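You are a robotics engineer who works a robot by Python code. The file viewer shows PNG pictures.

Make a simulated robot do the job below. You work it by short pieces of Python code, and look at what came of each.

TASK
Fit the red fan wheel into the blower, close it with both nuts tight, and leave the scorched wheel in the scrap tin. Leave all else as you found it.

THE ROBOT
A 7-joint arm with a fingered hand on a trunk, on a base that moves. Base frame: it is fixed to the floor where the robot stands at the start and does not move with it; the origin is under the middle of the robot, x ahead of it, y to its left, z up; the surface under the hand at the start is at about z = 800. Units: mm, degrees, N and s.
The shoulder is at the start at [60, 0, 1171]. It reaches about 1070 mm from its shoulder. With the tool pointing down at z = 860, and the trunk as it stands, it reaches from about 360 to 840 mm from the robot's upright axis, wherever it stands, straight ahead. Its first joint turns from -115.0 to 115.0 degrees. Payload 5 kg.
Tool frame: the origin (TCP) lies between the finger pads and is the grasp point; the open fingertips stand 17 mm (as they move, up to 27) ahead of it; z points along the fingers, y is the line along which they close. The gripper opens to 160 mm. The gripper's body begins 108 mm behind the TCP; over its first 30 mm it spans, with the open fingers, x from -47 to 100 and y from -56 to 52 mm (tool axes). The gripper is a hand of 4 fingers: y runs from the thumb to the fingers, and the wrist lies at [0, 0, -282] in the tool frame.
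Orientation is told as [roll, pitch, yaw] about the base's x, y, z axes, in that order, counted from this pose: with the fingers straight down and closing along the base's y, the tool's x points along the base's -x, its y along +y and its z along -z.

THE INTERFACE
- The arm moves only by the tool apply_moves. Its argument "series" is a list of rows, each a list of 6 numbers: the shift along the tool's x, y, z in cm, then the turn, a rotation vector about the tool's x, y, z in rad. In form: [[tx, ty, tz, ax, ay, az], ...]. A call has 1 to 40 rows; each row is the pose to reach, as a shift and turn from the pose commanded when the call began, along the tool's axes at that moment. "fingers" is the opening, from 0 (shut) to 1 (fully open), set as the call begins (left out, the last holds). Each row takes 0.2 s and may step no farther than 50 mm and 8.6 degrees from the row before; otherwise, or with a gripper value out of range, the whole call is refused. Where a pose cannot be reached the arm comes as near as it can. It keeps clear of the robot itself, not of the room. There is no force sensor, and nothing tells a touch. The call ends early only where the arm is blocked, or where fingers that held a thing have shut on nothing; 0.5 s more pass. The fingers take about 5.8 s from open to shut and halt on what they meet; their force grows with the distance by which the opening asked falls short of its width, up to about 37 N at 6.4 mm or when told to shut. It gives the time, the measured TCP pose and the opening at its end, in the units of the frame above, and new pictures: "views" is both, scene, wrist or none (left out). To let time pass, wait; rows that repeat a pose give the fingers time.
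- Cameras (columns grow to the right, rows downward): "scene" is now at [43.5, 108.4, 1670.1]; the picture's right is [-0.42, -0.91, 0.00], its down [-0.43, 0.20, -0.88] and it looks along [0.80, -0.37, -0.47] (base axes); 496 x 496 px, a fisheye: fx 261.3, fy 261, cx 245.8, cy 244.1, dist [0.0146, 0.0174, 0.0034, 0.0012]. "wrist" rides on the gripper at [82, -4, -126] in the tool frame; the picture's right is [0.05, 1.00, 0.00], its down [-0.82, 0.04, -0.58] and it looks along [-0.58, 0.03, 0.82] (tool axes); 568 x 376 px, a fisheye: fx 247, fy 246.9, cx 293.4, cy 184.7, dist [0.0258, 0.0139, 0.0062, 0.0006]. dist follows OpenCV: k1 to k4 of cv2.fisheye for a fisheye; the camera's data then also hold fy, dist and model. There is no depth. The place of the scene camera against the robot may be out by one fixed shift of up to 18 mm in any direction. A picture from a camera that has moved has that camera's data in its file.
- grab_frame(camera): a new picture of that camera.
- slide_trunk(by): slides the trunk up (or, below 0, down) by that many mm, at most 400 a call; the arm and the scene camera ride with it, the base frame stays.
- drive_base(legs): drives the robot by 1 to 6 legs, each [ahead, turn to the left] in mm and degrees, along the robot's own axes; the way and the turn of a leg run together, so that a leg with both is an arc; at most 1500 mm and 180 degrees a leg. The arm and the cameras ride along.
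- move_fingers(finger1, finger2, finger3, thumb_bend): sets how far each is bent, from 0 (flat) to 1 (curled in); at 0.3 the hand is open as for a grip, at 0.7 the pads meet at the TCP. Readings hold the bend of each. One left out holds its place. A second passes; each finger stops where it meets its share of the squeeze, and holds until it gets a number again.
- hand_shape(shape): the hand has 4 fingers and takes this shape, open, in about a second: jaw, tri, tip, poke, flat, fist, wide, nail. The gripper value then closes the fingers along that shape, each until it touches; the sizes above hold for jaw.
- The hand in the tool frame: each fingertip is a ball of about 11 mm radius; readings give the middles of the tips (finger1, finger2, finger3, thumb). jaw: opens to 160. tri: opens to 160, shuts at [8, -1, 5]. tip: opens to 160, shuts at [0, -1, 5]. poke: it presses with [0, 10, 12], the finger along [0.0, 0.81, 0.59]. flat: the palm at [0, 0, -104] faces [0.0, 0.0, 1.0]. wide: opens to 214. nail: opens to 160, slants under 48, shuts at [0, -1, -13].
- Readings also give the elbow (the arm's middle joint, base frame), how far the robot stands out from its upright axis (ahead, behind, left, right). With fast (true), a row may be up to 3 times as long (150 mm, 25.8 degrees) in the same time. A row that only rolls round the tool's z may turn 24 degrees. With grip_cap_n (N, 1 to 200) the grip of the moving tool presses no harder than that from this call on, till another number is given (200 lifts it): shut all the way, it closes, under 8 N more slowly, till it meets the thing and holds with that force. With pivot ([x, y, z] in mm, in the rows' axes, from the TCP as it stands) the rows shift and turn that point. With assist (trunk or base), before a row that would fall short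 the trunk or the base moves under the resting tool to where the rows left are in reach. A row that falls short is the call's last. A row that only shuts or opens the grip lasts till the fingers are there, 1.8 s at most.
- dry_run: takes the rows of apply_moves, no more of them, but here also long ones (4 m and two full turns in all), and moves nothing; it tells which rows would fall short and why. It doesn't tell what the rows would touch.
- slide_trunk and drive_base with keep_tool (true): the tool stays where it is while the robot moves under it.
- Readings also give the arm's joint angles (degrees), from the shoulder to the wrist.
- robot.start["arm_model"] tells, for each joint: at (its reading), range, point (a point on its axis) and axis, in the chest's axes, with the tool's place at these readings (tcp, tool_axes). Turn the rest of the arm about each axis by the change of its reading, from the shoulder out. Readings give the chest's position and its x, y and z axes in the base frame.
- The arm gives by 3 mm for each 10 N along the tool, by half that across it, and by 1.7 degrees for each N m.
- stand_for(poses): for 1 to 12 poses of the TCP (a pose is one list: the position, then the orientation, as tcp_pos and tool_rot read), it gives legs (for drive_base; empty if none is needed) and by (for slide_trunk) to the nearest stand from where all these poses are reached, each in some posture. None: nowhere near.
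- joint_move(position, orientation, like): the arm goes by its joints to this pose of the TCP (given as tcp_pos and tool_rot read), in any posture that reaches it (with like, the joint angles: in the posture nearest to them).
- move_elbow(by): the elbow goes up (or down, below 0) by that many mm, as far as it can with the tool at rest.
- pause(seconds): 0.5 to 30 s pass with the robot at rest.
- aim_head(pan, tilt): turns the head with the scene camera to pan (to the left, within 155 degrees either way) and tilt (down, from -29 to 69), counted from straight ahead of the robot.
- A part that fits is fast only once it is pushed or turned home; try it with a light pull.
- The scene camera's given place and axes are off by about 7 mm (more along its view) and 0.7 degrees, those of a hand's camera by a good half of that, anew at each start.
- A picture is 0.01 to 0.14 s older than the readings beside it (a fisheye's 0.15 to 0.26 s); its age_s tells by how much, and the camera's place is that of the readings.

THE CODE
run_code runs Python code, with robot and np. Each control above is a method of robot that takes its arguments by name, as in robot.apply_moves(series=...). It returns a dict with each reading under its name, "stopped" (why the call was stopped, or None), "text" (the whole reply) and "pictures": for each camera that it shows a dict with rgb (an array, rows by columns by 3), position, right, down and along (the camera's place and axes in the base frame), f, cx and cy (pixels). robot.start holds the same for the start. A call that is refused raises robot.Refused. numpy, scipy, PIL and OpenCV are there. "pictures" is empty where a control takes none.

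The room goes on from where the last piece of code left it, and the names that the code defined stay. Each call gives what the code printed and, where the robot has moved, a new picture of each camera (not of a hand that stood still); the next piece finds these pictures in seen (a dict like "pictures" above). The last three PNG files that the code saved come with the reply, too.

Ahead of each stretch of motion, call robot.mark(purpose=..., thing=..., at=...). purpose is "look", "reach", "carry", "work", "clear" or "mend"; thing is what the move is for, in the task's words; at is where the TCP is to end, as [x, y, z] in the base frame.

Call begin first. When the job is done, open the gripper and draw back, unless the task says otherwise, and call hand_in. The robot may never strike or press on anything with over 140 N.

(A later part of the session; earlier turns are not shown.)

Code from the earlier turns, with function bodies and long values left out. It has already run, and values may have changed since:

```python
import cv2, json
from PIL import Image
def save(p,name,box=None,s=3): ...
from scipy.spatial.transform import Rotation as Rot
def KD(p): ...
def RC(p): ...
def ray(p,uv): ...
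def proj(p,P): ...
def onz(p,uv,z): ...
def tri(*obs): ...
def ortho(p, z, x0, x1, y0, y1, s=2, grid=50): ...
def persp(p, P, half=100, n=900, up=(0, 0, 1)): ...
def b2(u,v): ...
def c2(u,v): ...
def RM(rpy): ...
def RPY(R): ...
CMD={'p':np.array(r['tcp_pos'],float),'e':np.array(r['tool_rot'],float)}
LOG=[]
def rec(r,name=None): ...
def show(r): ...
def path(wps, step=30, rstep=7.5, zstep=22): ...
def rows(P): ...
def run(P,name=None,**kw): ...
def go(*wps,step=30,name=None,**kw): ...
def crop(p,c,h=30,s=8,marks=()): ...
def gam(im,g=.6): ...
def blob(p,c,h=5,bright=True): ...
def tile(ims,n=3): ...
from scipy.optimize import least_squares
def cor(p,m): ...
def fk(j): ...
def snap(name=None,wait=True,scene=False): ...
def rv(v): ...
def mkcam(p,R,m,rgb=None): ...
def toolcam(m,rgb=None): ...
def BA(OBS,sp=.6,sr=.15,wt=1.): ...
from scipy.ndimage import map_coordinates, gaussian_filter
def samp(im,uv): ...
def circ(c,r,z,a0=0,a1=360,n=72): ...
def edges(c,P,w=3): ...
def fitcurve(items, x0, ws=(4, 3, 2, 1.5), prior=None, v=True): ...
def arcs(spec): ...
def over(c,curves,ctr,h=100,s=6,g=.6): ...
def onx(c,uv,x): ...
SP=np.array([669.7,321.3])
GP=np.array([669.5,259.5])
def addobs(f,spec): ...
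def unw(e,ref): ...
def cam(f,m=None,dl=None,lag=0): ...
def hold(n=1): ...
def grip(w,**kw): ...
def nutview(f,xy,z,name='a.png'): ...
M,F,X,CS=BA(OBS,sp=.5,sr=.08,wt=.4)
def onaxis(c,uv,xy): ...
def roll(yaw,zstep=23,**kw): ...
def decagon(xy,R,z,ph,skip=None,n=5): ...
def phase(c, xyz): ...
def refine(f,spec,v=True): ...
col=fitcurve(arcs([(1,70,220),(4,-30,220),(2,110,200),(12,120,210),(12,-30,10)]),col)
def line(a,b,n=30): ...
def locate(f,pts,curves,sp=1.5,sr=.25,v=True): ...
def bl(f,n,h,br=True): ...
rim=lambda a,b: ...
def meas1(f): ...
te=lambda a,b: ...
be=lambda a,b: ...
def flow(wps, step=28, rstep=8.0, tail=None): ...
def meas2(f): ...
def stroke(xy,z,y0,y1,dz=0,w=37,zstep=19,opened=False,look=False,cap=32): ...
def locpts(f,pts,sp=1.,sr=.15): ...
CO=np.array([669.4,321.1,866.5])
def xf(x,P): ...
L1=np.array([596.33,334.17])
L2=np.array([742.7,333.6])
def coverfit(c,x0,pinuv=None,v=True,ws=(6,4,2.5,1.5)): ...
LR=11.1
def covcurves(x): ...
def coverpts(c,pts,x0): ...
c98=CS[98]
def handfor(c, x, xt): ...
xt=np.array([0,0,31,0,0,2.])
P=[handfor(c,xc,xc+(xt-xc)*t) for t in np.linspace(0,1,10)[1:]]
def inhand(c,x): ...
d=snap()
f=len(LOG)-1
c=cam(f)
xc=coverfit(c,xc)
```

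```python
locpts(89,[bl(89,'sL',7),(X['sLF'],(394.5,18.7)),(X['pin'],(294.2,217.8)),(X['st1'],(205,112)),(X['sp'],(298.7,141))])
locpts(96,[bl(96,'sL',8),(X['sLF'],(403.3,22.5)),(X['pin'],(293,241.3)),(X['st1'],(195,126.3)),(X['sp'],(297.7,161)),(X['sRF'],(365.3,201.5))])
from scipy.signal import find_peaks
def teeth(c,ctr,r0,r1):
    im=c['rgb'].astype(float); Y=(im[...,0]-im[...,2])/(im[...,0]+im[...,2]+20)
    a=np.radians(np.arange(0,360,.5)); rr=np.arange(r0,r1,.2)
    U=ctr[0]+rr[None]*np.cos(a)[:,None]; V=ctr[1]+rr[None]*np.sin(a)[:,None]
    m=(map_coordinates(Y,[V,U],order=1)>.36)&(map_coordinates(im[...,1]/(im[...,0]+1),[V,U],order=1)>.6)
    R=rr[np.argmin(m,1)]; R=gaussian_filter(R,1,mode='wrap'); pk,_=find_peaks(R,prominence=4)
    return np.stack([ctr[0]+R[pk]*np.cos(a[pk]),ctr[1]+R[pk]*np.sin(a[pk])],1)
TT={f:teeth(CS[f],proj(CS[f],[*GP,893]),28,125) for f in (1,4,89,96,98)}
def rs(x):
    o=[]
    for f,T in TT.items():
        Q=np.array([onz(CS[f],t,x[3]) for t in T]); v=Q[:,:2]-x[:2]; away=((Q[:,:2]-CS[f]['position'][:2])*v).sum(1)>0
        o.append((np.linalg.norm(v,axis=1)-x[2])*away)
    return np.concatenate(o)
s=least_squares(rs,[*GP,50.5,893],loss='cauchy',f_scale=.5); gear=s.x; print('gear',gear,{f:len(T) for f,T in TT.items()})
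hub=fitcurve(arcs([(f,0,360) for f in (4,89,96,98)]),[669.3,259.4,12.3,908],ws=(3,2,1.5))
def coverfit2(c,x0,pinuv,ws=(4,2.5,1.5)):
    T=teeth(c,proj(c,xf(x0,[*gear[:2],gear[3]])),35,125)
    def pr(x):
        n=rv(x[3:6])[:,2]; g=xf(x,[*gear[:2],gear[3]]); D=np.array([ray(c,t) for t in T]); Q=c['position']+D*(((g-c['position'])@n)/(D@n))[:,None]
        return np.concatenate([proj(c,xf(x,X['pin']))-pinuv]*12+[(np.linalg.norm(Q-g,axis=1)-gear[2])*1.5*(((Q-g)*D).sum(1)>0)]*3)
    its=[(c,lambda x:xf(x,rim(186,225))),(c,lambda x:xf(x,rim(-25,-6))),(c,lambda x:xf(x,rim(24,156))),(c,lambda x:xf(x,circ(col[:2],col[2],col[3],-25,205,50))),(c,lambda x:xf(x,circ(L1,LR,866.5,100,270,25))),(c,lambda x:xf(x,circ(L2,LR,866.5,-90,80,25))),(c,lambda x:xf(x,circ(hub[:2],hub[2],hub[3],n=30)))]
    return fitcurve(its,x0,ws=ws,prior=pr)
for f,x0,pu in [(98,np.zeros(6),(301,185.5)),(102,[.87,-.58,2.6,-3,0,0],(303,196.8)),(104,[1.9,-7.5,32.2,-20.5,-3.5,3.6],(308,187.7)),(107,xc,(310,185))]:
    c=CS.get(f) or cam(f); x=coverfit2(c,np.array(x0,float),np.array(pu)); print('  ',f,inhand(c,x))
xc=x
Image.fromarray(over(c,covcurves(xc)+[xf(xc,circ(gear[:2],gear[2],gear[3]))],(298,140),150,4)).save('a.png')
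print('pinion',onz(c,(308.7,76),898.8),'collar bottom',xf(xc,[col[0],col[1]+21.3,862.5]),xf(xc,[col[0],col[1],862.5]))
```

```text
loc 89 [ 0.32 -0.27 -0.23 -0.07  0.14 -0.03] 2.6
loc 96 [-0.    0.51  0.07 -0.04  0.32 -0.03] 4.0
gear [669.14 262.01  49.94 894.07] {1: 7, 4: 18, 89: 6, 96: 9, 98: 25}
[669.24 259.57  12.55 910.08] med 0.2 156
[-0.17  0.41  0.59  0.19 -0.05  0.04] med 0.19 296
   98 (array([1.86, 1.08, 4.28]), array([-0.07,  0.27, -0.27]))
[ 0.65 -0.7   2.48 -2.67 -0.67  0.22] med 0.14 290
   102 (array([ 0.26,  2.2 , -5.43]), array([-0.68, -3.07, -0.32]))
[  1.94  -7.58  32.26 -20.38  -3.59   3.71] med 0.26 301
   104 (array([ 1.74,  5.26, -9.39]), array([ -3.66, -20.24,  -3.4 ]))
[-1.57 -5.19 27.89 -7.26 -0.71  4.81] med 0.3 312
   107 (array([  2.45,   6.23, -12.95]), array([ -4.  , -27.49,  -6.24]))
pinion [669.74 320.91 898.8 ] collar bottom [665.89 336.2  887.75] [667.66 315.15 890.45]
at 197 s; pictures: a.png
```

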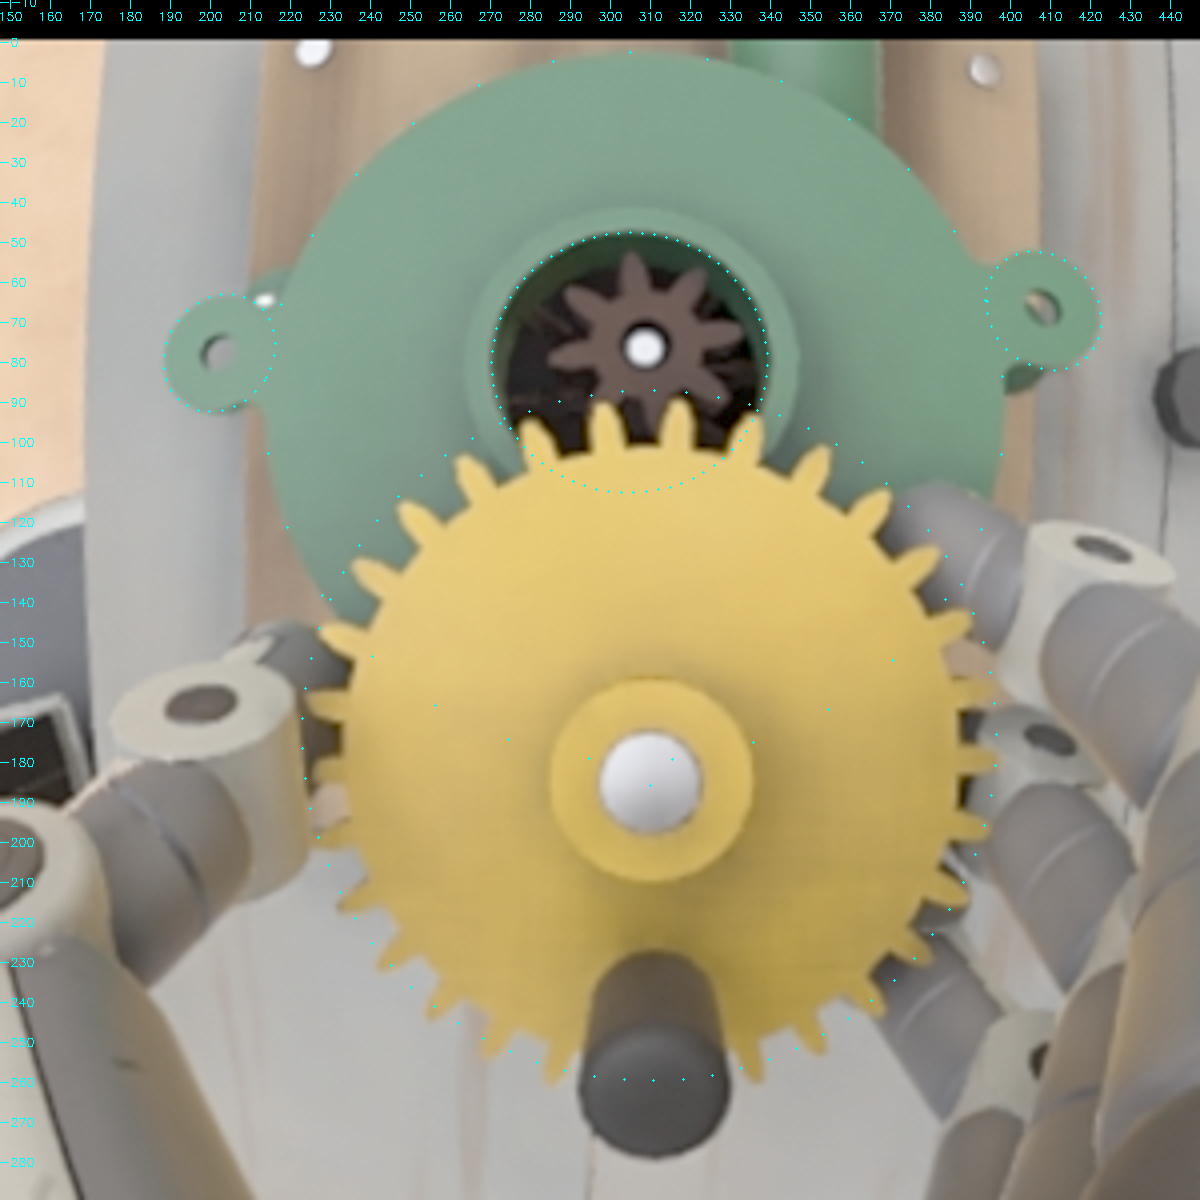

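```python
c98=CS[98]
T={98:[(219.3,154.3),(379,141.5),(277,225),(319,226),(250,214),(345,214.5)],89:[(235,192.5),(353,196),(276,241.5),(307,241.8)],96:[(229.7,212.5),(356.3,216),(275.5,261),(308.5,261.5)],12:[(117.3,14),(319,20.7),(214.5,111.7),(125,53.5),(288.7,80)],4:[(465,68.5),(428,128),(347,88),(459.5,43.3)]}
s=least_squares(lambda x:[np.linalg.norm(onz(CS[f],t,x[1])[:2]-hub[:2])-x[0] for f in T for t in T[f]],[50,895]); print(s.x,s.fun.round(1)); gear=np.r_[hub[:2],s.x]
c=cam(107); xc=coverfit2(c,xc,np.array((310,185))); print(inhand(c,xc))
xt=np.array([0,0.5,31,0,0,4.])
P=[handfor(c,xc,xc+(xt-xc)*t) for t in np.linspace(0,1,6)[1:]]
print(P[-1]); print(robot.dry_run(series=rows(P))['text'])
d=run(P); d=snap(); f=len(LOG)-1; print(d['tips'])
c=cam(f)
def pinpx(c,x):
    uv=proj(c,xf(x,X['pin'])); im=c['rgb'].astype(float); u,v=int(round(uv[0])),int(round(uv[1])); h=22
    a=im[v-h:v+h+1,u-h:u+h+1]; m=((a[...,2]/(a[...,0]+1))>.6).astype(np.uint8); n,l,st,ce=cv2.connectedComponentsWithStats(m); k=l[h,h]
    return ce[k]+[u-h,v-h]
pu=pinpx(c,xt); print(pu); xc=coverfit2(c,xt,pu,ws=(7,4,2.5,1.5)); print(inhand(c,xc))
Image.fromarray(over(c,covcurves(xc)+[xf(xc,circ(gear[:2],gear[2],gear[3]))],(298,140),150,4)).save('a.png')
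```

```text
[ 50.94 893.83] [-0.   0.   0.2  0.9  0.7 -0.3  0.3 -0.3  0.7 -0.2 -0.  -0.4 -0.1  0.1 -0.4  0.1  0.2  0.1  0.3 -0.3 -1.8  0.6 -0.5]
[-1.67 -4.93 27.04 -6.48 -0.76  4.94] med 0.41 306
(array([  1.77,   6.38, -11.46]), array([ -4.02, -26.72,  -6.4 ]))
(array([666.49, 263.85, 909.6 ]), array([ -5.96,  26.39, -93.92]))
every row is in reach
fingertips at the last pose, as now bent (base frame): [[718.0, 292.0, 912.0], [716.0, 264.0, 900.0], [696.0, 238.0, 889.0], [616.0, 265.0, 912.0]]
#108 t 198.5 stop None p [665.5, 261.8, 909.8] e [-5.8, 26.0, -94.0] cmd [666.5 263.8 909.6] [ -6.   26.4 -93.9] w 71.9 j [38.9, 37.0, 46.1, 126.2, -4.7, 28.2, 6.0]
#109 t 199.0 stop None p [665.7, 261.9, 909.9] e [-5.8, 26.0, -94.0] cmd [666.5 263.8 909.6] [ -6.   26.4 -93.9] w 71.9 j [38.8, 37.0, 46.1, 126.2, -4.7, 28.3, 6.0]
[[ 29.6  50.3   6.7]
 [  0.   49.3   6.2]
 [-30.   32.3   5.3]
 [  0.1 -51.3   3. ]]
[309.95 184.97]
[-0.65 -1.56 30.84 -0.48 -0.09  3.88] med 0.39 299
(array([  1.79,   6.38, -11.47]), array([ -4.  , -26.8 ,  -6.42]))
at 199 s; pictures: scene, wrist, a.png
```

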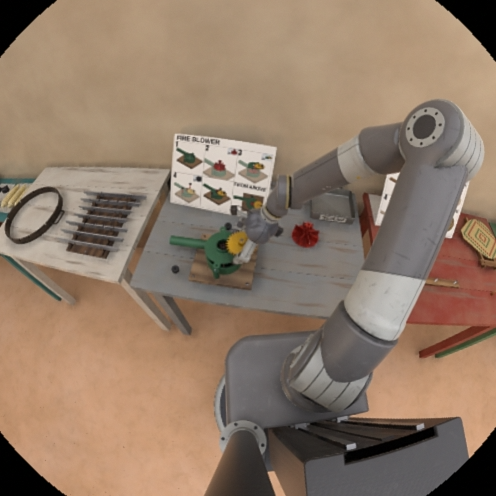

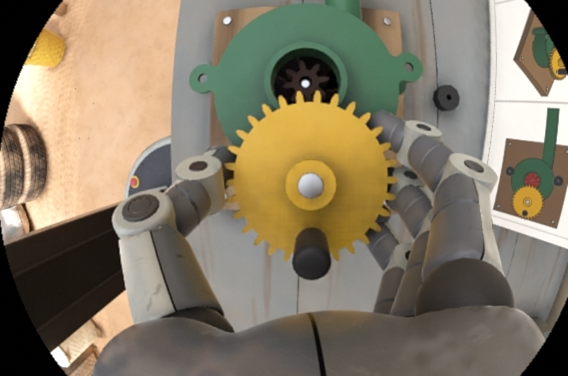

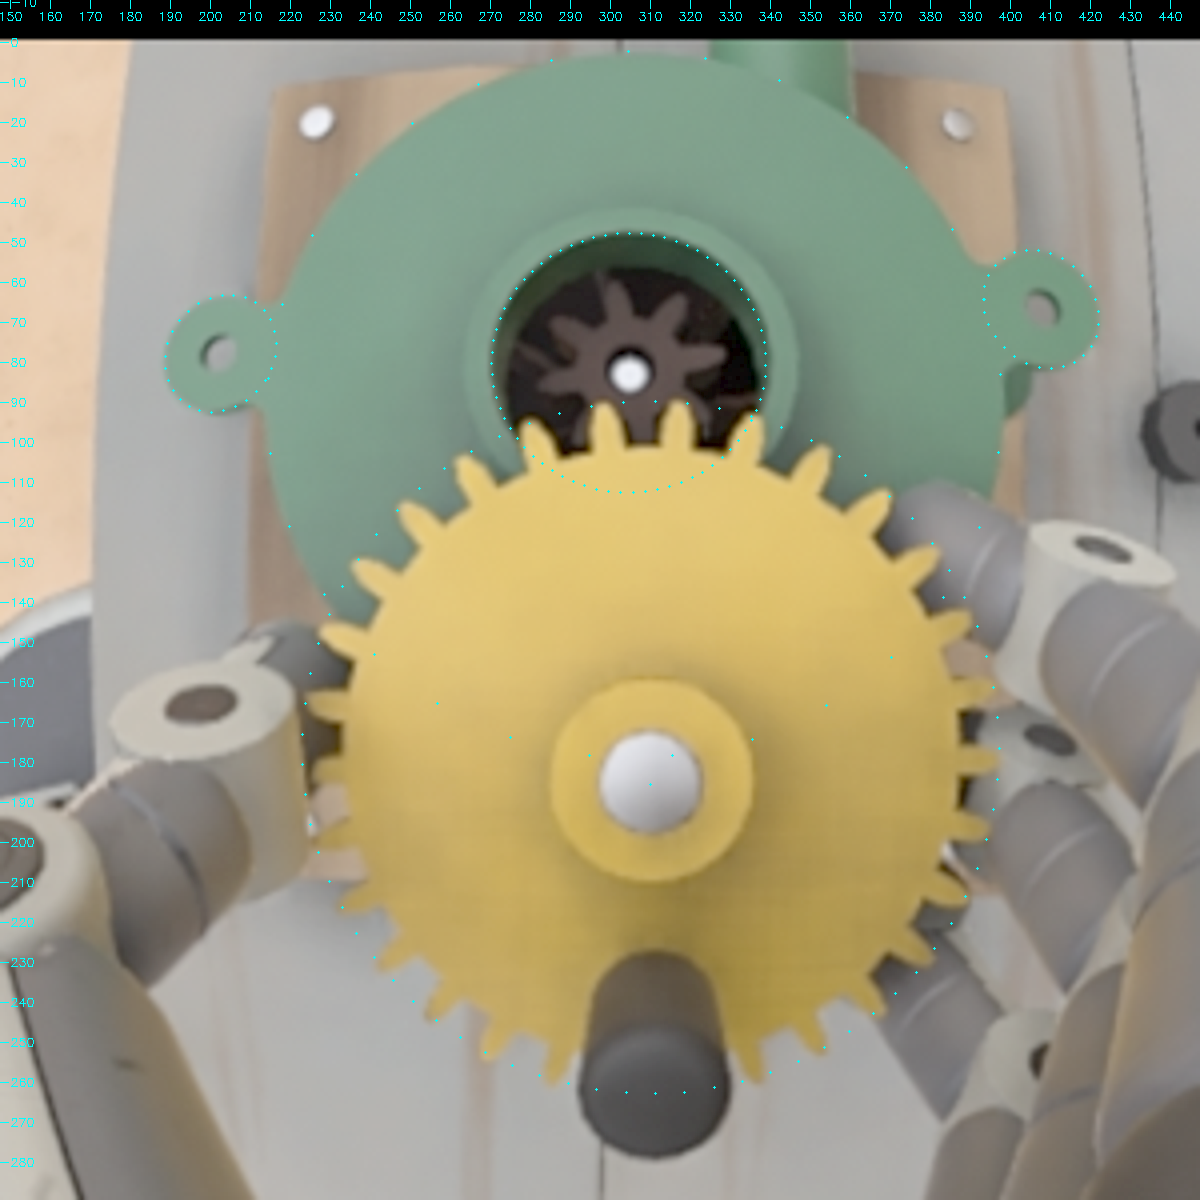

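```python
CT=np.array([648,118.])
def covpose(xy,zb,tilt=0,yaw=0): return np.array([xy[0]-CO[0],xy[1]-CO[1],zb+4-CO[2],tilt,0,yaw])
cH,xH=c,xc.copy(); tipsH=d['tips']
for tl in (-5,-6,-7,-8):
    x=covpose(CT,800+64*np.sin(np.radians(-tl)),tl); p,e=handfor(cH,xH,x); print(tl,p,e,(p+tipsH@RM(e).T)[:,2]-11,xf(x,[669.4,257,862.5]))
W=[handfor(cH,xH,x) for x in (np.array([0,0.5,45,0,0,4.]),np.array([0,-8,62,0,0,4.]),covpose((660,220),926,0,2),covpose((650,130),895,-2,0),covpose(CT,825,-7,0))]
P=flow([(*W[0],6),(*W[1],10),(*W[2],22),(*W[3],22),(*W[4],15)])
print(len(P),robot.dry_run(series=rows(P))['text'])
robot.mark(purpose="carry",thing="blower cover",at=(W[4][0]-[0,0,17]).round().tolist())
d=run(P); d=snap(); f=len(LOG)-1; print(d['tips'])
c=cam(f); xt=covpose(CT,825,-7,0); pu=pinpx(c,xt); print(pu); xc=coverfit2(c,xt,pu,ws=(7,4,2.5,1.5)); print(inhand(c,xc))
Image.fromarray(over(c,covcurves(xc),(298,140),150,4)).save('a.png')
```

```text
-5 [641.08  61.87 826.62] [ -5.21  21.51 -97.64] [816.02 805.71 796.98 817.21] [648.    53.8  811.18]
-6 [641.08  62.17 828.71] [ -5.07  20.52 -97.59] [817.67 807.84 799.57 819.19] [648.    53.83 813.41]
-7 [641.08  62.49 830.79] [ -4.93  19.53 -97.54] [819.32 809.97 802.17 821.16] [648.    53.89 815.64]
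-8 [641.08  62.83 832.86] [ -4.79  18.54 -97.5 ] [820.96 812.1  804.76 823.12] [648.    53.97 817.87]
18 every row is in reach
fingertips at the last pose, as now bent (base frame): [[694.0, 87.0, 848.0], [690.0, 58.0, 839.0], [669.0, 32.0, 832.0], [590.0, 68.0, 850.0]]
#110 t 203.6 stop None p [641.1, 60.3, 850.6] e [-4.6, 19.3, -97.4] cmd [641.1  62.5 848. ] [ -4.9  19.5 -97.5] w 71.9 j [56.5, 37.8, 36.6, 132.3, -13.5, 26.4, -6.1]
#111 t 204.1 stop None p [640.9, 60.5, 850.5] e [-4.7, 19.3, -97.4] cmd [641.1  62.5 848. ] [ -4.9  19.5 -97.5] w 71.9 j [56.5, 37.9, 36.6, 132.3, -13.5, 26.4, -6.1]
[[ 29.6  50.3   6.7]
 [  0.   49.3   6.2]
 [-30.   32.3   5.3]
 [  0.1 -51.3   3. ]]
[309.89 185.01]
[ -21.76 -205.35  -35.34   -7.44   -0.23    0.18] med 0.43 309
(array([  1.73,   6.32, -11.55]), array([ -4.03, -26.98,  -6.55]))
at 204 s; pictures: scene, wrist, a.png
```

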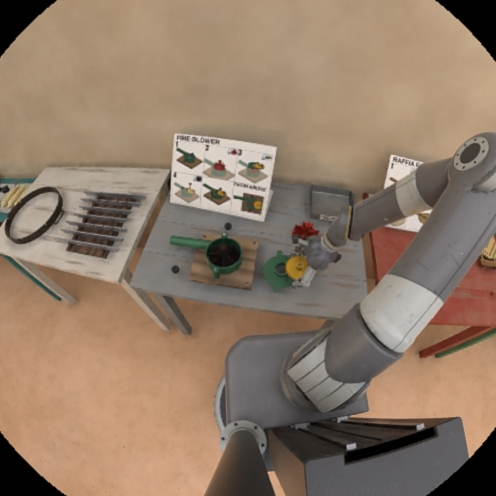

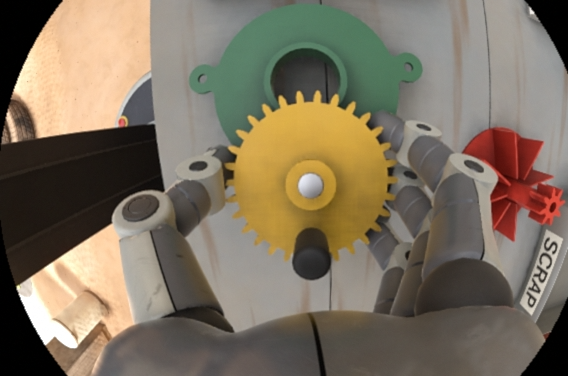

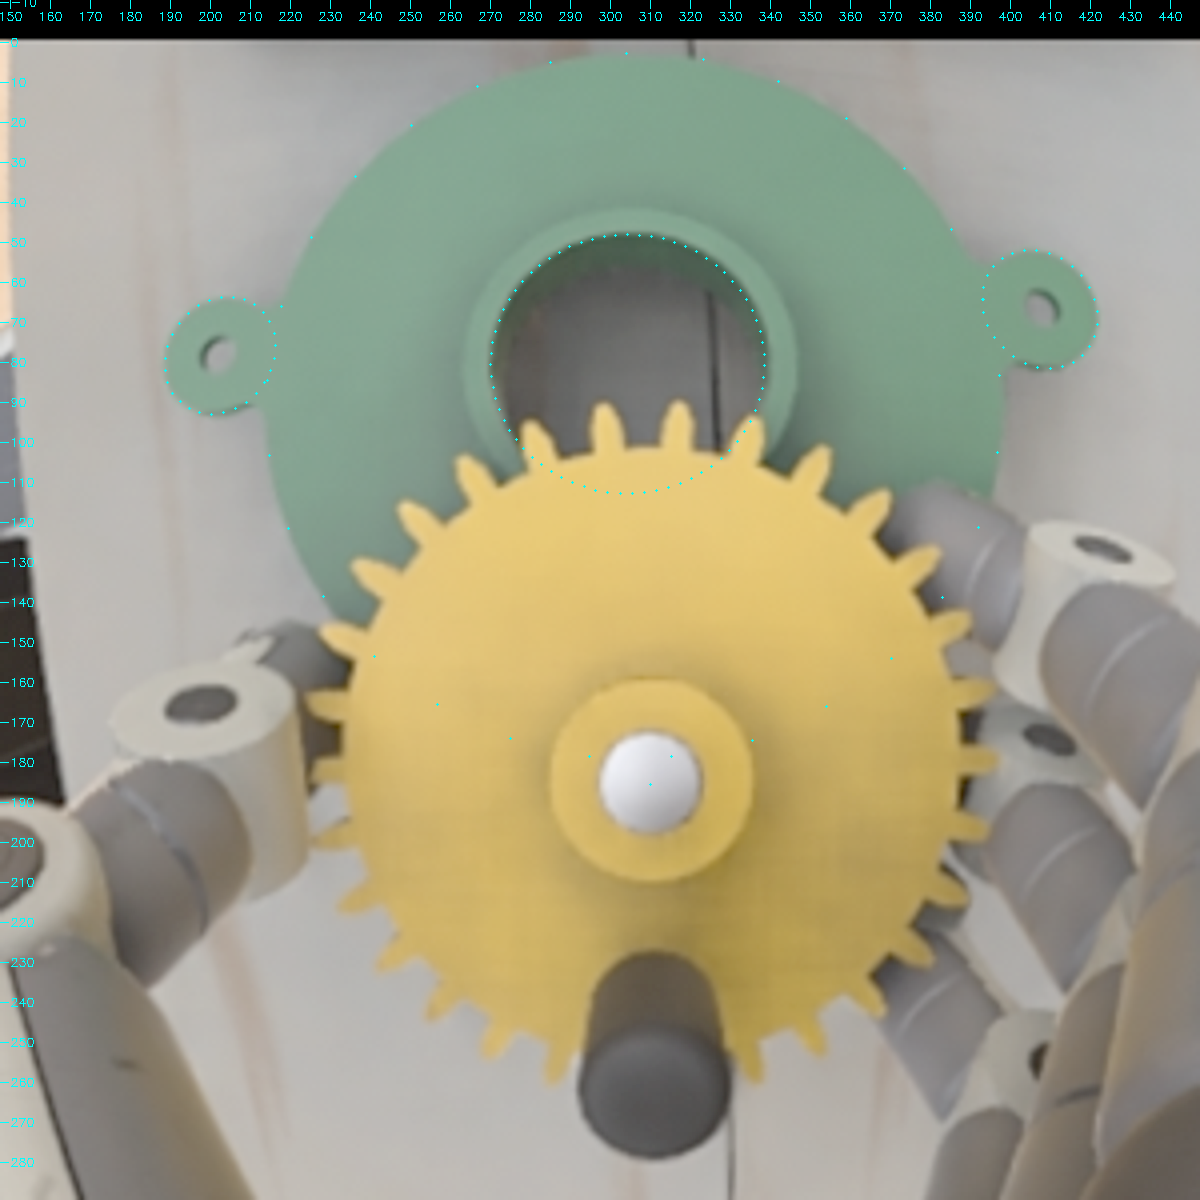

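```python
d=go((CMD['p']-[0,0,14],CMD['e'],5),(CMD['p']-[0,0,20],CMD['e']+[0,.7,0],3))
d=snap()
robot.mark(purpose="clear",thing="blower cover",at=[645,70,900])
def fing(*b):
    r=robot.move_fingers(**{k:v for k,v in zip(('finger1','finger2','finger3','thumb_bend'),b) if v is not None}); d=rec(r); d['r']=r; show(r); print('  ',r['fingertips'],r['bend']); return d
fing(.495,.485,.535,.485)
d=snap(); save(d['W'],'b.png',s=1.5)
d=grip(122); d=snap(); f=len(LOG)-1
c=cam(f); xt=covpose(CT+[-3,0],799); pu=pinpx(c,xt); print(pu); xc=coverfit2(c,xt,pu,ws=(9,5,2.5,1.5))
Image.fromarray(over(c,covcurves(xc),(298,140),150,4)).save('a.png')
```

```text
#112 t 205.6 stop None p [641.8, 61.1, 831.0] e [-4.9, 19.7, -97.5] cmd [641.1  62.5 828. ] [ -4.9  20.2 -97.5] w 71.9 j [55.1, 40.8, 34.5, 131.5, -14.0, 23.9, -5.7]
#113 t 206.1 stop None p [641.8, 61.0, 831.3] e [-4.9, 19.9, -97.5] cmd [641.1  62.5 828. ] [ -4.9  20.2 -97.5] w 71.3 j [55.3, 40.9, 34.6, 131.5, -13.9, 24.0, -5.8]
#114 t 207.3 stop None p [639.7, 60.3, 833.2] e [-4.8, 19.9, -97.7] cmd [641.1  62.5 828. ] [ -4.9  20.2 -97.5] w 95.6 j [55.7, 40.5, 34.9, 131.8, -13.8, 24.1, -5.9]
   [[30.2, 52.4, 6.4], [-0.8, 61.8, 6.6], [-29.8, 49.8, 5.3], [-0.5, -53.9, 3.3]] [0.49, 0.44, 0.51, 0.5]
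#115 t 207.8 stop None p [641.3, 61.1, 832.4] e [-5.6, 20.0, -97.6] cmd [641.1  62.5 828. ] [ -4.9  20.2 -97.5] w 94.1 j [55.7, 40.7, 35.0, 131.2, -14.0, 25.3, -6.3]
#116 t 209.5 stop None p [641.8, 60.8, 831.0] e [-4.1, 19.9, -97.3] cmd [641.1  62.5 828. ] [ -4.9  20.2 -97.5] w 128.0 j [55.7, 40.6, 34.9, 131.9, -13.7, 23.1, -5.9]
  tips [[0.0, 72.1, 6.6], [0.6, -73.9, 4.1]]
#117 t 210.0 stop None p [645.0, 60.1, 833.2] e [-3.7, 19.8, -97.0] cmd [641.1  62.5 828. ] [ -4.9  20.2 -97.5] w 125.4 j [55.8, 40.5, 35.0, 132.0, -13.8, 22.8, -5.9]
[293.08 180.08]
[ -25.33 -201.31  -63.93    2.29   -0.39   -1.59] med 0.41 267
at 210 s; pictures: scene, wrist, b.png, a.png
```

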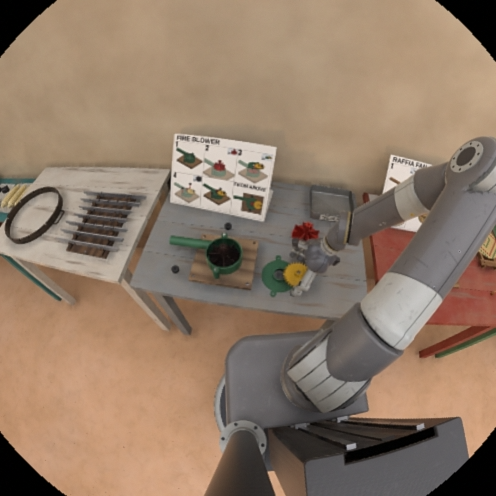

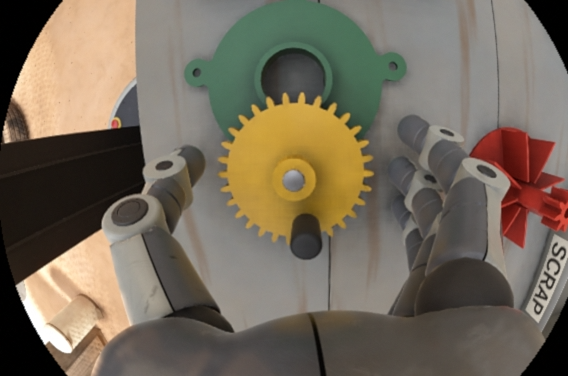

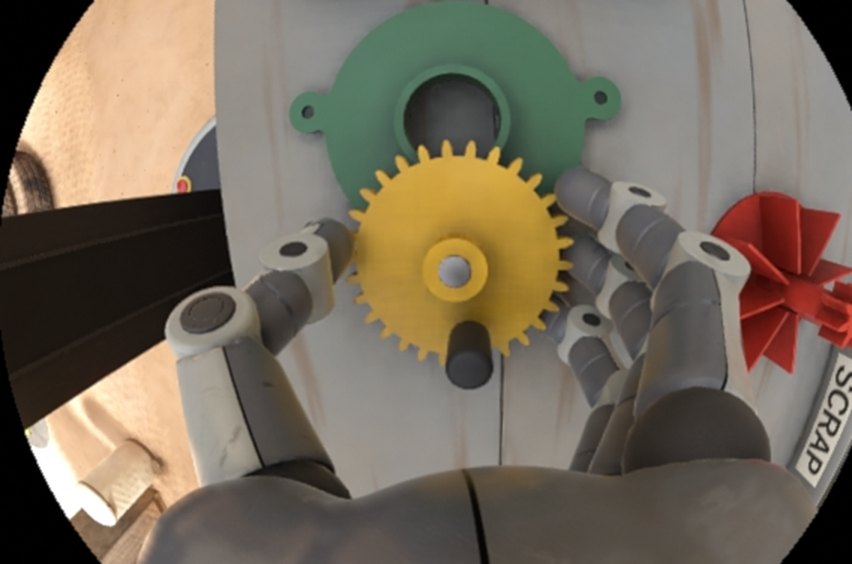

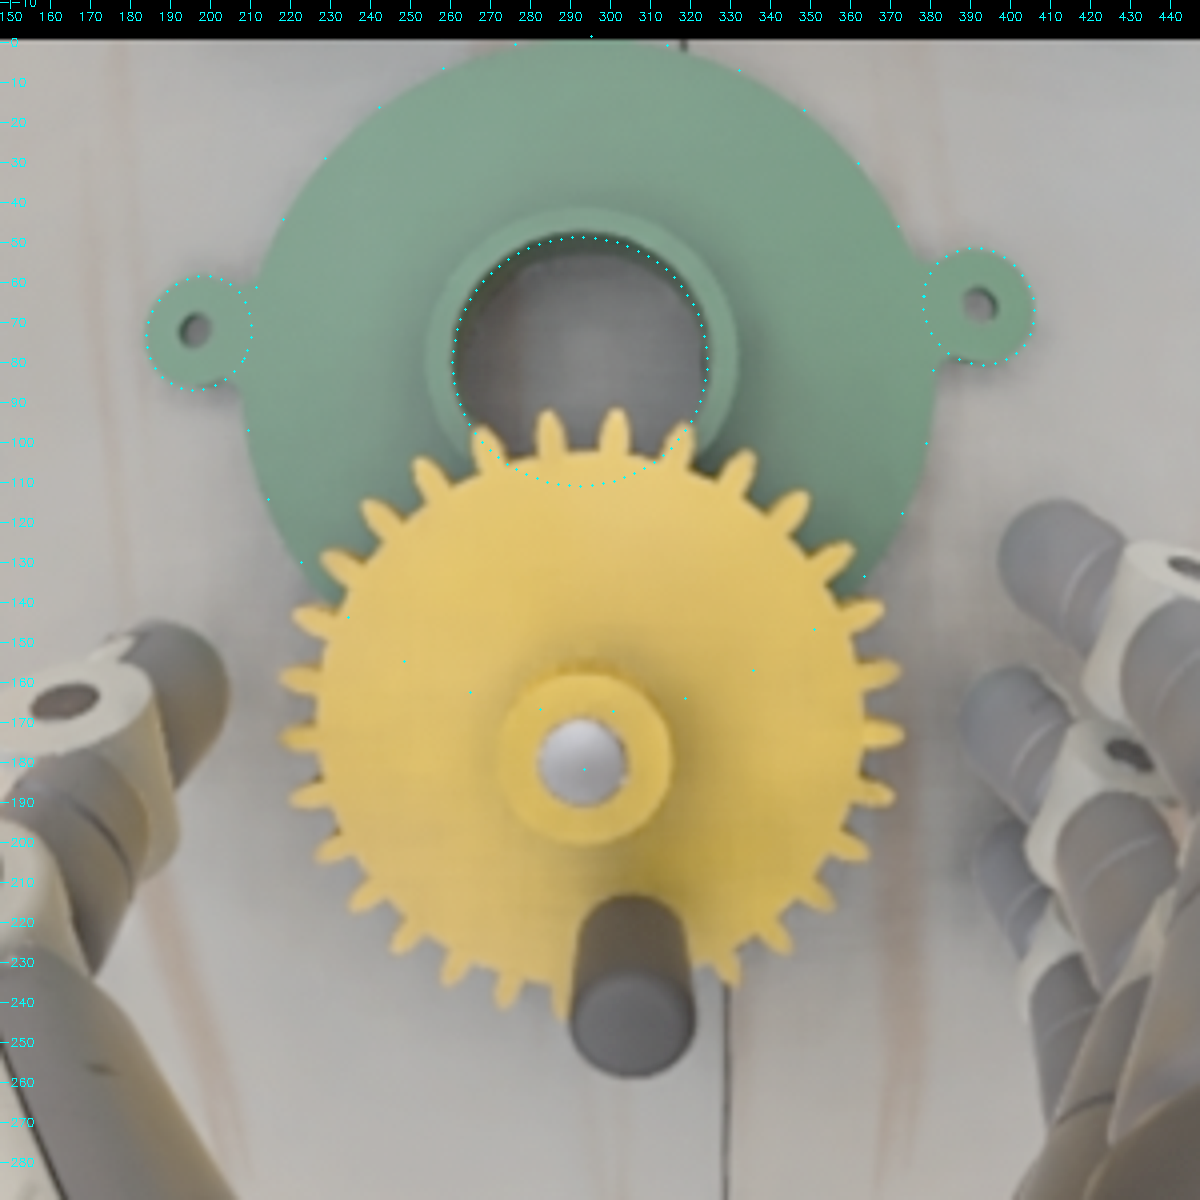

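```python
XCOV=xc.copy()
P=flow([(CMD['p']+[2,0,14],CMD['e'],8),([648,75,900],[-2,8,-94],22),([655,150,945],[0,0,-90])])
print(len(P),robot.dry_run(series=rows(P))['text']); d=run(P)
robot.mark(purpose="reach",thing="scorched wheel",at=[669.5,321.2,895])
r=robot.hand_shape(shape='tip'); r['pictures']['wrist']=robot.grab_frame(camera='wrist')['pictures']['wrist']; d=rec(r); d['r']=r; FA=len(LOG)-1
save(d['W'],'b.png',s=2)
P=flow([([667,295,945],[0,0,-90],12),([669.5,321.2,930],[0,0,-90],6)])
d=run(P,fingers=48/160); d=snap(scene=True); f=len(LOG)-1; FW0=f; print(d['tips'])
c=cam(f); Image.fromarray(over(c,[np.array([X[k] for k in ('sL','sLF','sR','sRF','st1','st2','sp')])],(298,120),120,5)).save('a.png')
```

```text
8 every row is in reach
fingertips at the last pose, as now bent (base frame): [[726.0, 179.0, 939.0], [727.0, 149.0, 939.0], [732.0, 119.0, 941.0], [581.0, 149.0, 942.0]]
#118 t 212.1 stop None p [655.9, 146.4, 942.4] e [0.0, -0.4, -90.0] cmd [655. 150. 945.] [  0.   0. -90.] w 121.9 j [23.9, 18.6, 30.7, 130.3, -27.7, 40.5, 21.7]
#120 t 217.0 stop None p [669.1, 322.1, 930.3] e [0.0, -0.3, -90.0] cmd [669.5 321.2 930. ] [  0.   0. -90.] w 47.7 j [1.3, 30.7, 29.8, 114.4, -35.4, 47.7, 42.6]
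#121 t 217.5 stop None p [669.2, 321.8, 930.6] e [0.1, -0.2, -90.0] cmd [669.5 321.2 930. ] [  0.   0. -90.] w 47.7 j [1.4, 30.6, 29.8, 114.4, -35.4, 47.6, 42.6]
[[ 29.1 125.6 -14.7]
 [  0.2  33.3   6.3]
 [-30.  121.9 -12.4]
 [ -0.2 -37.2   3.7]]
at 217 s; pictures: scene, wrist, b.png, a.png
```

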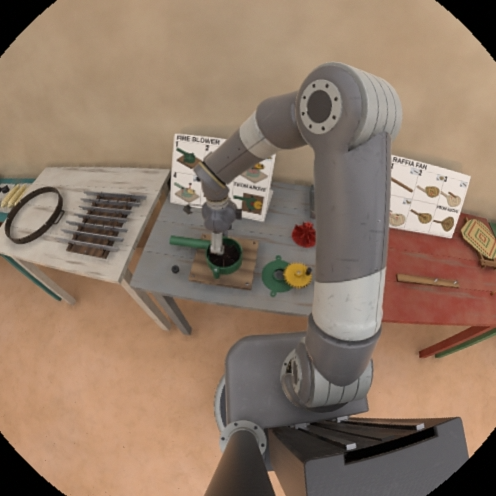

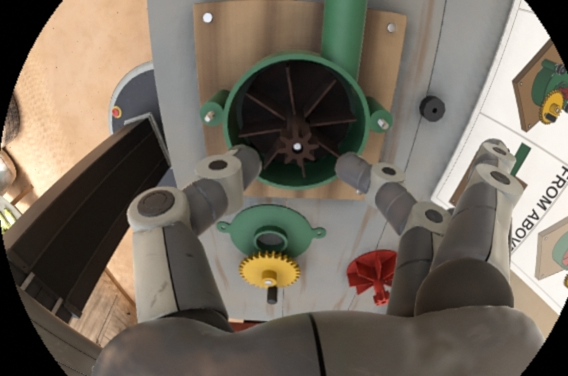

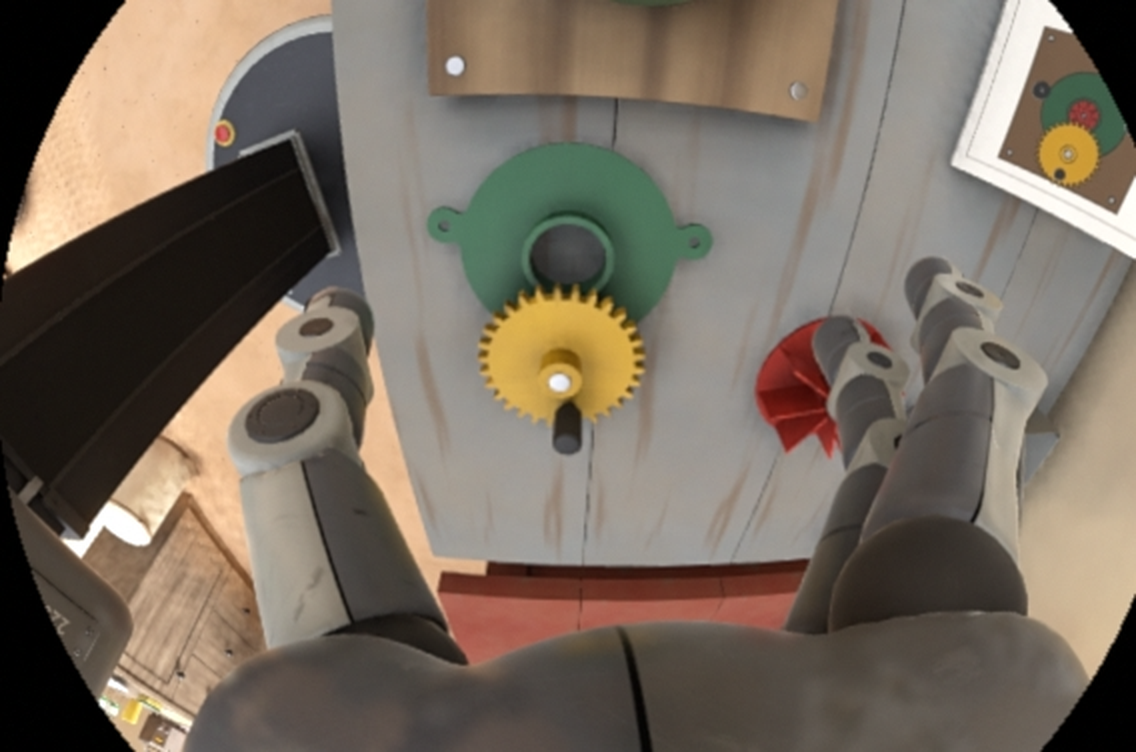

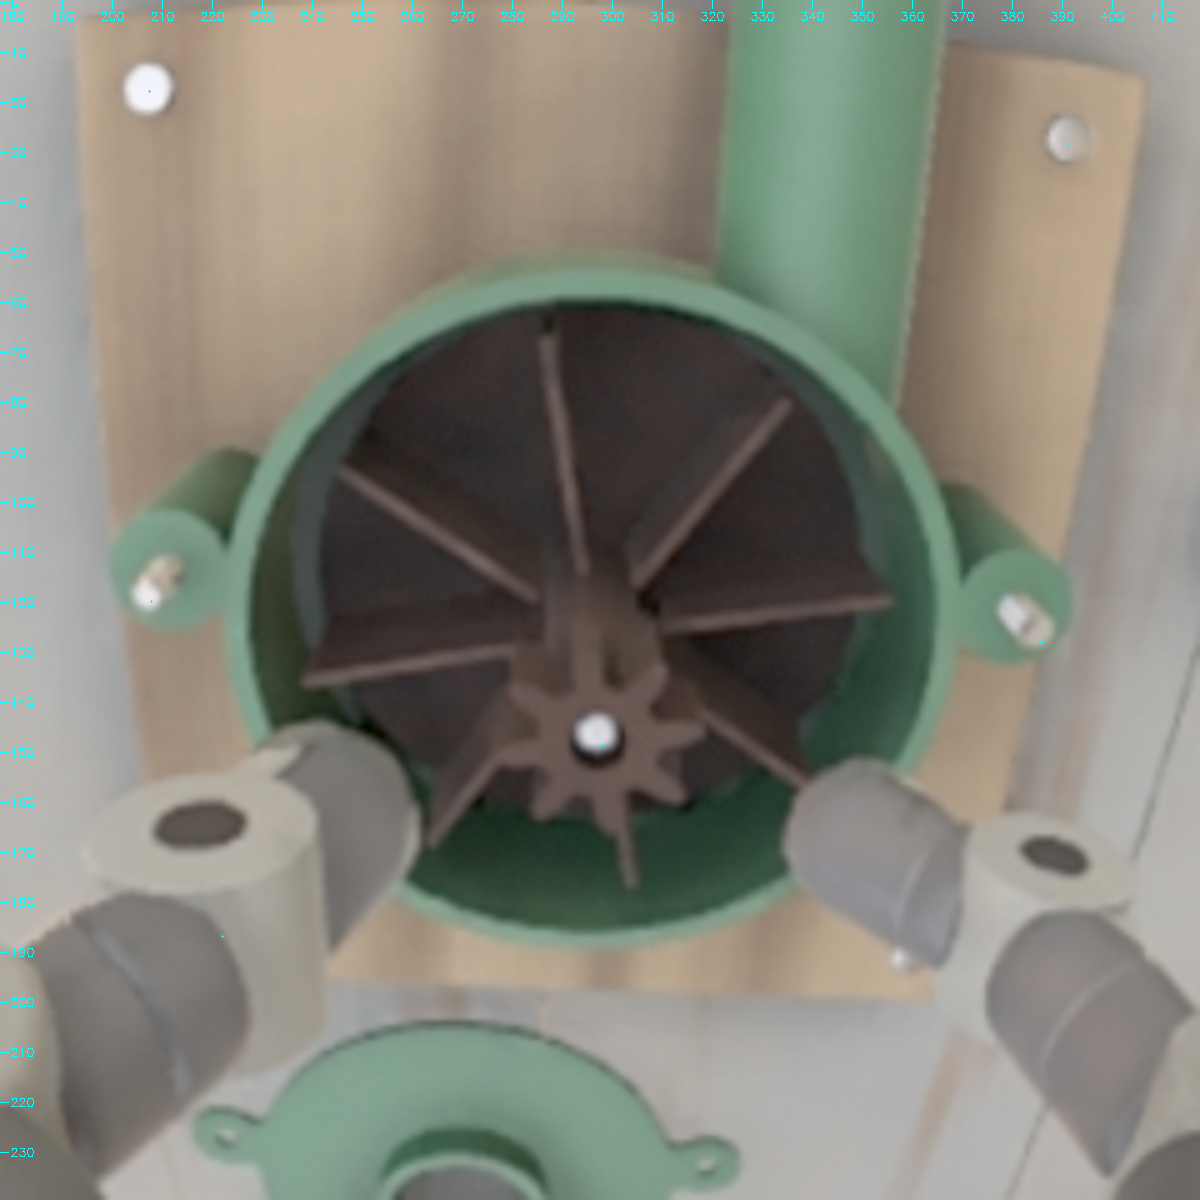

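```python
locpts(121,[bl(121,'sL',7),(X['sLF'],(391.5,27.2)),(X['st1'],(207,118.7)),(X['st2'],(385,125.7)),(X['sp'],(296.8,148))])
ims=[crop(LOG[f]['W'],uv,h,s) for f,uv,h,s in [(111,(543,207),25,8),(121,(381,296),25,8),(89,(384,296),25,8),(1,(105,265),40,5),(86,(50,270),50,4),(50,(518,185),50,4)]]
Image.fromarray(gam(tile(ims),.8)).save('a.png')
Sx=seen['scene']; Image.fromarray(gam(persp(cam(46),[980,-60,830],200,800),.6)).save('b.png')
Image.fromarray(ortho(LOG[3]['S'],800,700,1200,-300,200,s=1.6)).save('c.png')
```

```text
loc 121 [ 0.83 -0.71  0.23 -0.06  0.15 -0.03] 7.5
at 217 s; pictures: a.png, b.png, c.png
```

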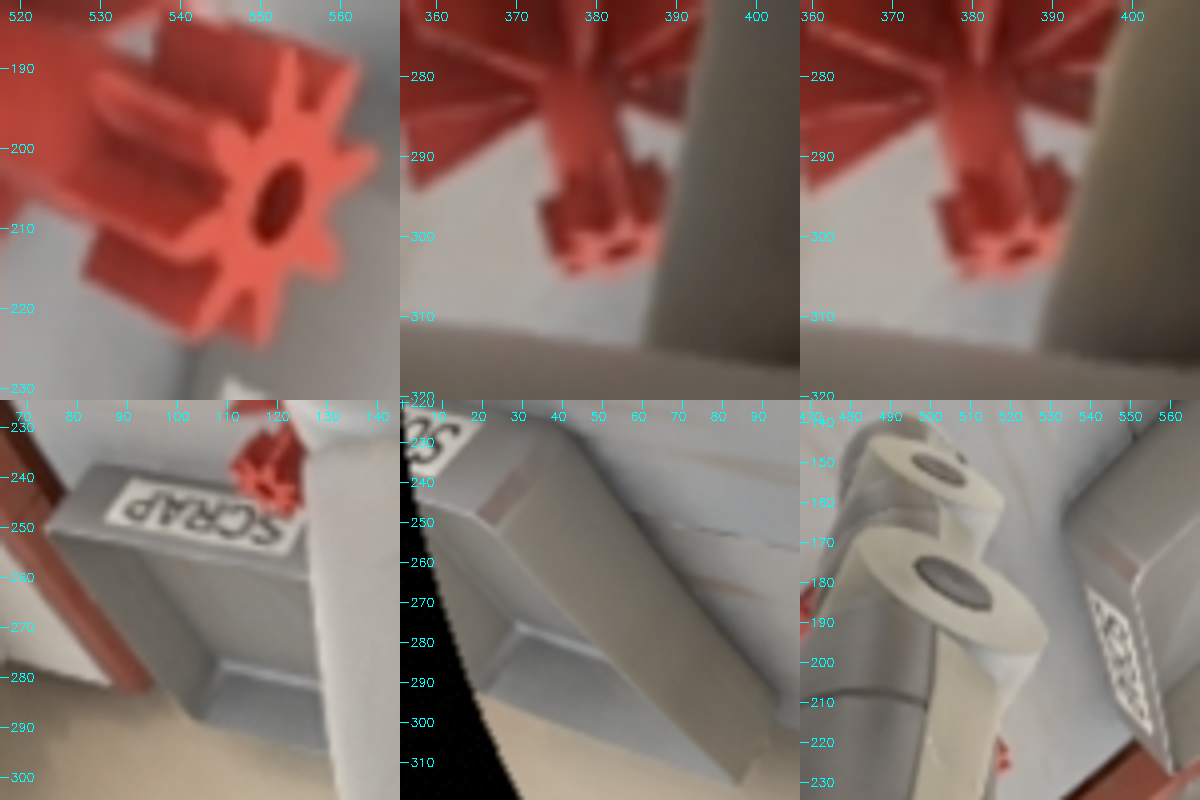

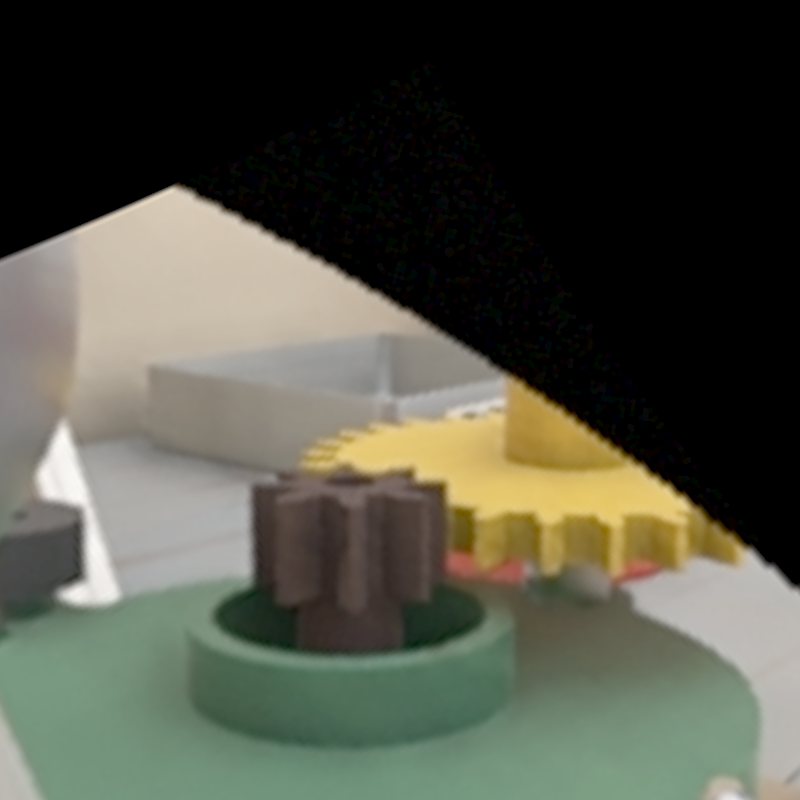

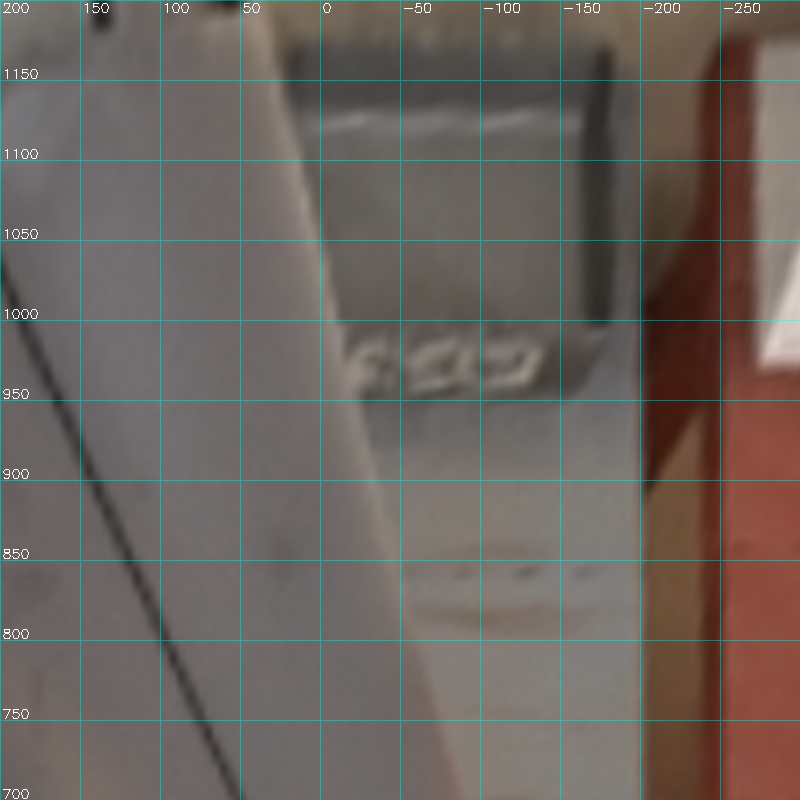

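```python
print('red',tri((cam(111),(552.3,206.8)),(CS[121],(383.4,301.5)),(CS[89],(386.3,301.7)),(CS[1],(118,243))))
print('tin near-left top',tri((cam(86),(23,253)),(cam(50),(551,181.5))))
print('tin near-right top',tri((CS[1],(74,250)),(cam(50),(560.5,227))))
print('tin far-right top',tri((CS[1],(104,289)),(cam(86),(19,293))))
print('far-left',onz(cam(86),(84,316),845),onz(cam(86),(94,293),800),'near-left',onz(cam(86),(37,225),800),'near right',onz(CS[1],(83.5,237.5),800),'far right floor',onz(CS[1],(109,277.5),802),onz(cam(86),(29.5,276.5),802))
for y in (-101.5,-146,-180,-60,0):
  print(y,robot.dry_run(series=rows([(np.array([669.5,321,990]),np.array([0,0,-101.5])),(np.array([1012,-72,985]),np.array([0,0,y])),(np.array([1012,-72,876]),np.array([0,0,y]))]))['text'])
print('wall/table far edge',onz(CS[0],(260,310),800),onz(cam(FA),(545,165),800))
```

```text
red (array([833.2,  32.6, 874.2]), [[-0.6, -0.3], [0.0, -0.1], [0.0, 0.2], [-0.1, 0.2]])
tin near-left top (array([923.5,  24.2, 850. ]), [[-2.4, 0.3], [-0.4, -2.0]])
tin near-right top (array([ 929.6, -174.5,  842.1]), [[0.2, -0.2], [0.3, 0.2]])
tin far-right top (array([1091.1, -171.9,  845.3]), [[-0.0, -0.1], [0.0, 0.1]])
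far-left [1088.8   13.1  845. ] [1089.64    8.92  800.  ] near-left [928.15   1.5  800.  ] near right [ 931.06 -174.41  800.  ] far right floor [1099.3  -182.47  802.  ] [1099.53 -187.18  802.  ]
-101.5 every row is in reach
fingertips at the last pose, as now bent (base frame): [[1140.0, -69.0, 893.0], [1045.0, -80.0, 872.0], [1125.0, -127.0, 890.0], [976.0, -66.0, 874.0]]
-146 every row is in reach
fingertips at the last pose, as now bent (base frame): [[1107.0, -160.0, 893.0], [1031.0, -101.0, 872.0], [1055.0, -191.0, 890.0], [991.0, -43.0, 873.0]]
-180 every row is in reach
fingertips at the last pose, as now bent (base frame): [[1042.0, -198.0, 893.0], [1012.0, -107.0, 872.0], [982.0, -195.0, 890.0], [1012.0, -36.0, 873.0]]
-60 every row is in reach
fingertips at the last pose, as now bent (base frame): [[1105.0, 15.0, 892.0], [1041.0, -56.0, 872.0], [1133.0, -38.0, 890.0], [980.0, -92.0, 874.0]]
0 every row is in reach
fingertips at the last pose, as now bent (base frame): [[982.0, 52.0, 892.0], [1012.0, -39.0, 871.0], [1042.0, 49.0, 889.0], [1012.0, -110.0, 874.0]]
wall/table far edge [1139.39  127.55  800.  ] [1121.99   97.61  800.  ]
at 217 s; pictures: scene, wrist
```

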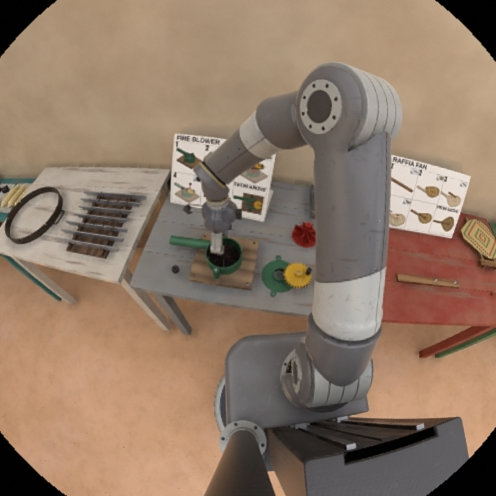

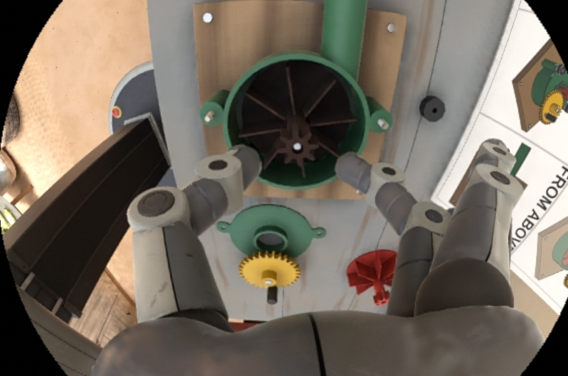

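```python
SP=np.array([669.4,321.2])
d=go(([*SP,908],[0,0,-101.5],11),([*SP,895],[0,0,-101.5],5))
d=grip(0,grip_cap_n=22); d=snap(); FW1=len(LOG)-1
robot.mark(purpose="carry",thing="scorched wheel",at=[1008,-84,874])
d=go(([*SP,903],[0,0,-101.5],4),([*SP,935],[0,0,-101.5],8)); d=snap()
Image.fromarray(gam(tile([crop(LOG[FW1]['W'],(298,150),100,3),crop(d['W'],(298,150),100,3)],2))).save('a.png')
```

```text
#122 t 219.2 stop None p [671.2, 320.1, 895.3] e [-0.1, -0.2, -101.6] cmd [669.4 321.2 895. ] [   0.     0.  -101.5] w 47.7 j [-2.4, 33.9, 25.0, 114.6, -34.4, 42.6, 55.5]
#123 t 221.1 stop None p [670.8, 320.4, 894.9] e [-0.1, -0.2, -101.6] cmd [669.4 321.2 895. ] [   0.     0.  -101.5] w 22.2 j [-2.4, 33.9, 24.9, 114.6, -34.4, 42.6, 55.5]
  tips [[0.1, 20.1, 5.3], [0.0, -24.0, 4.5]]
#124 t 221.6 stop None p [670.8, 320.4, 894.9] e [-0.1, -0.2, -101.6] cmd [669.4 321.2 895. ] [   0.     0.  -101.5] w 22.2 j [-2.5, 33.9, 24.9, 114.6, -34.4, 42.6, 55.6]
#125 t 223.3 stop None p [669.4, 321.1, 935.4] e [-0.1, -0.2, -101.6] cmd [669.4 321.2 935. ] [   0.     0.  -101.5] w 22.0 j [-1.0, 29.5, 26.9, 114.2, -32.5, 47.8, 51.6]
#126 t 223.8 stop None p [669.3, 321.2, 935.2] e [-0.1, -0.2, -101.6] cmd [669.4 321.2 935. ] [   0.     0.  -101.5] w 21.6 j [-1.0, 29.5, 26.9, 114.2, -32.5, 47.8, 51.6]
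at 224 s; pictures: scene, wrist, a.png
```

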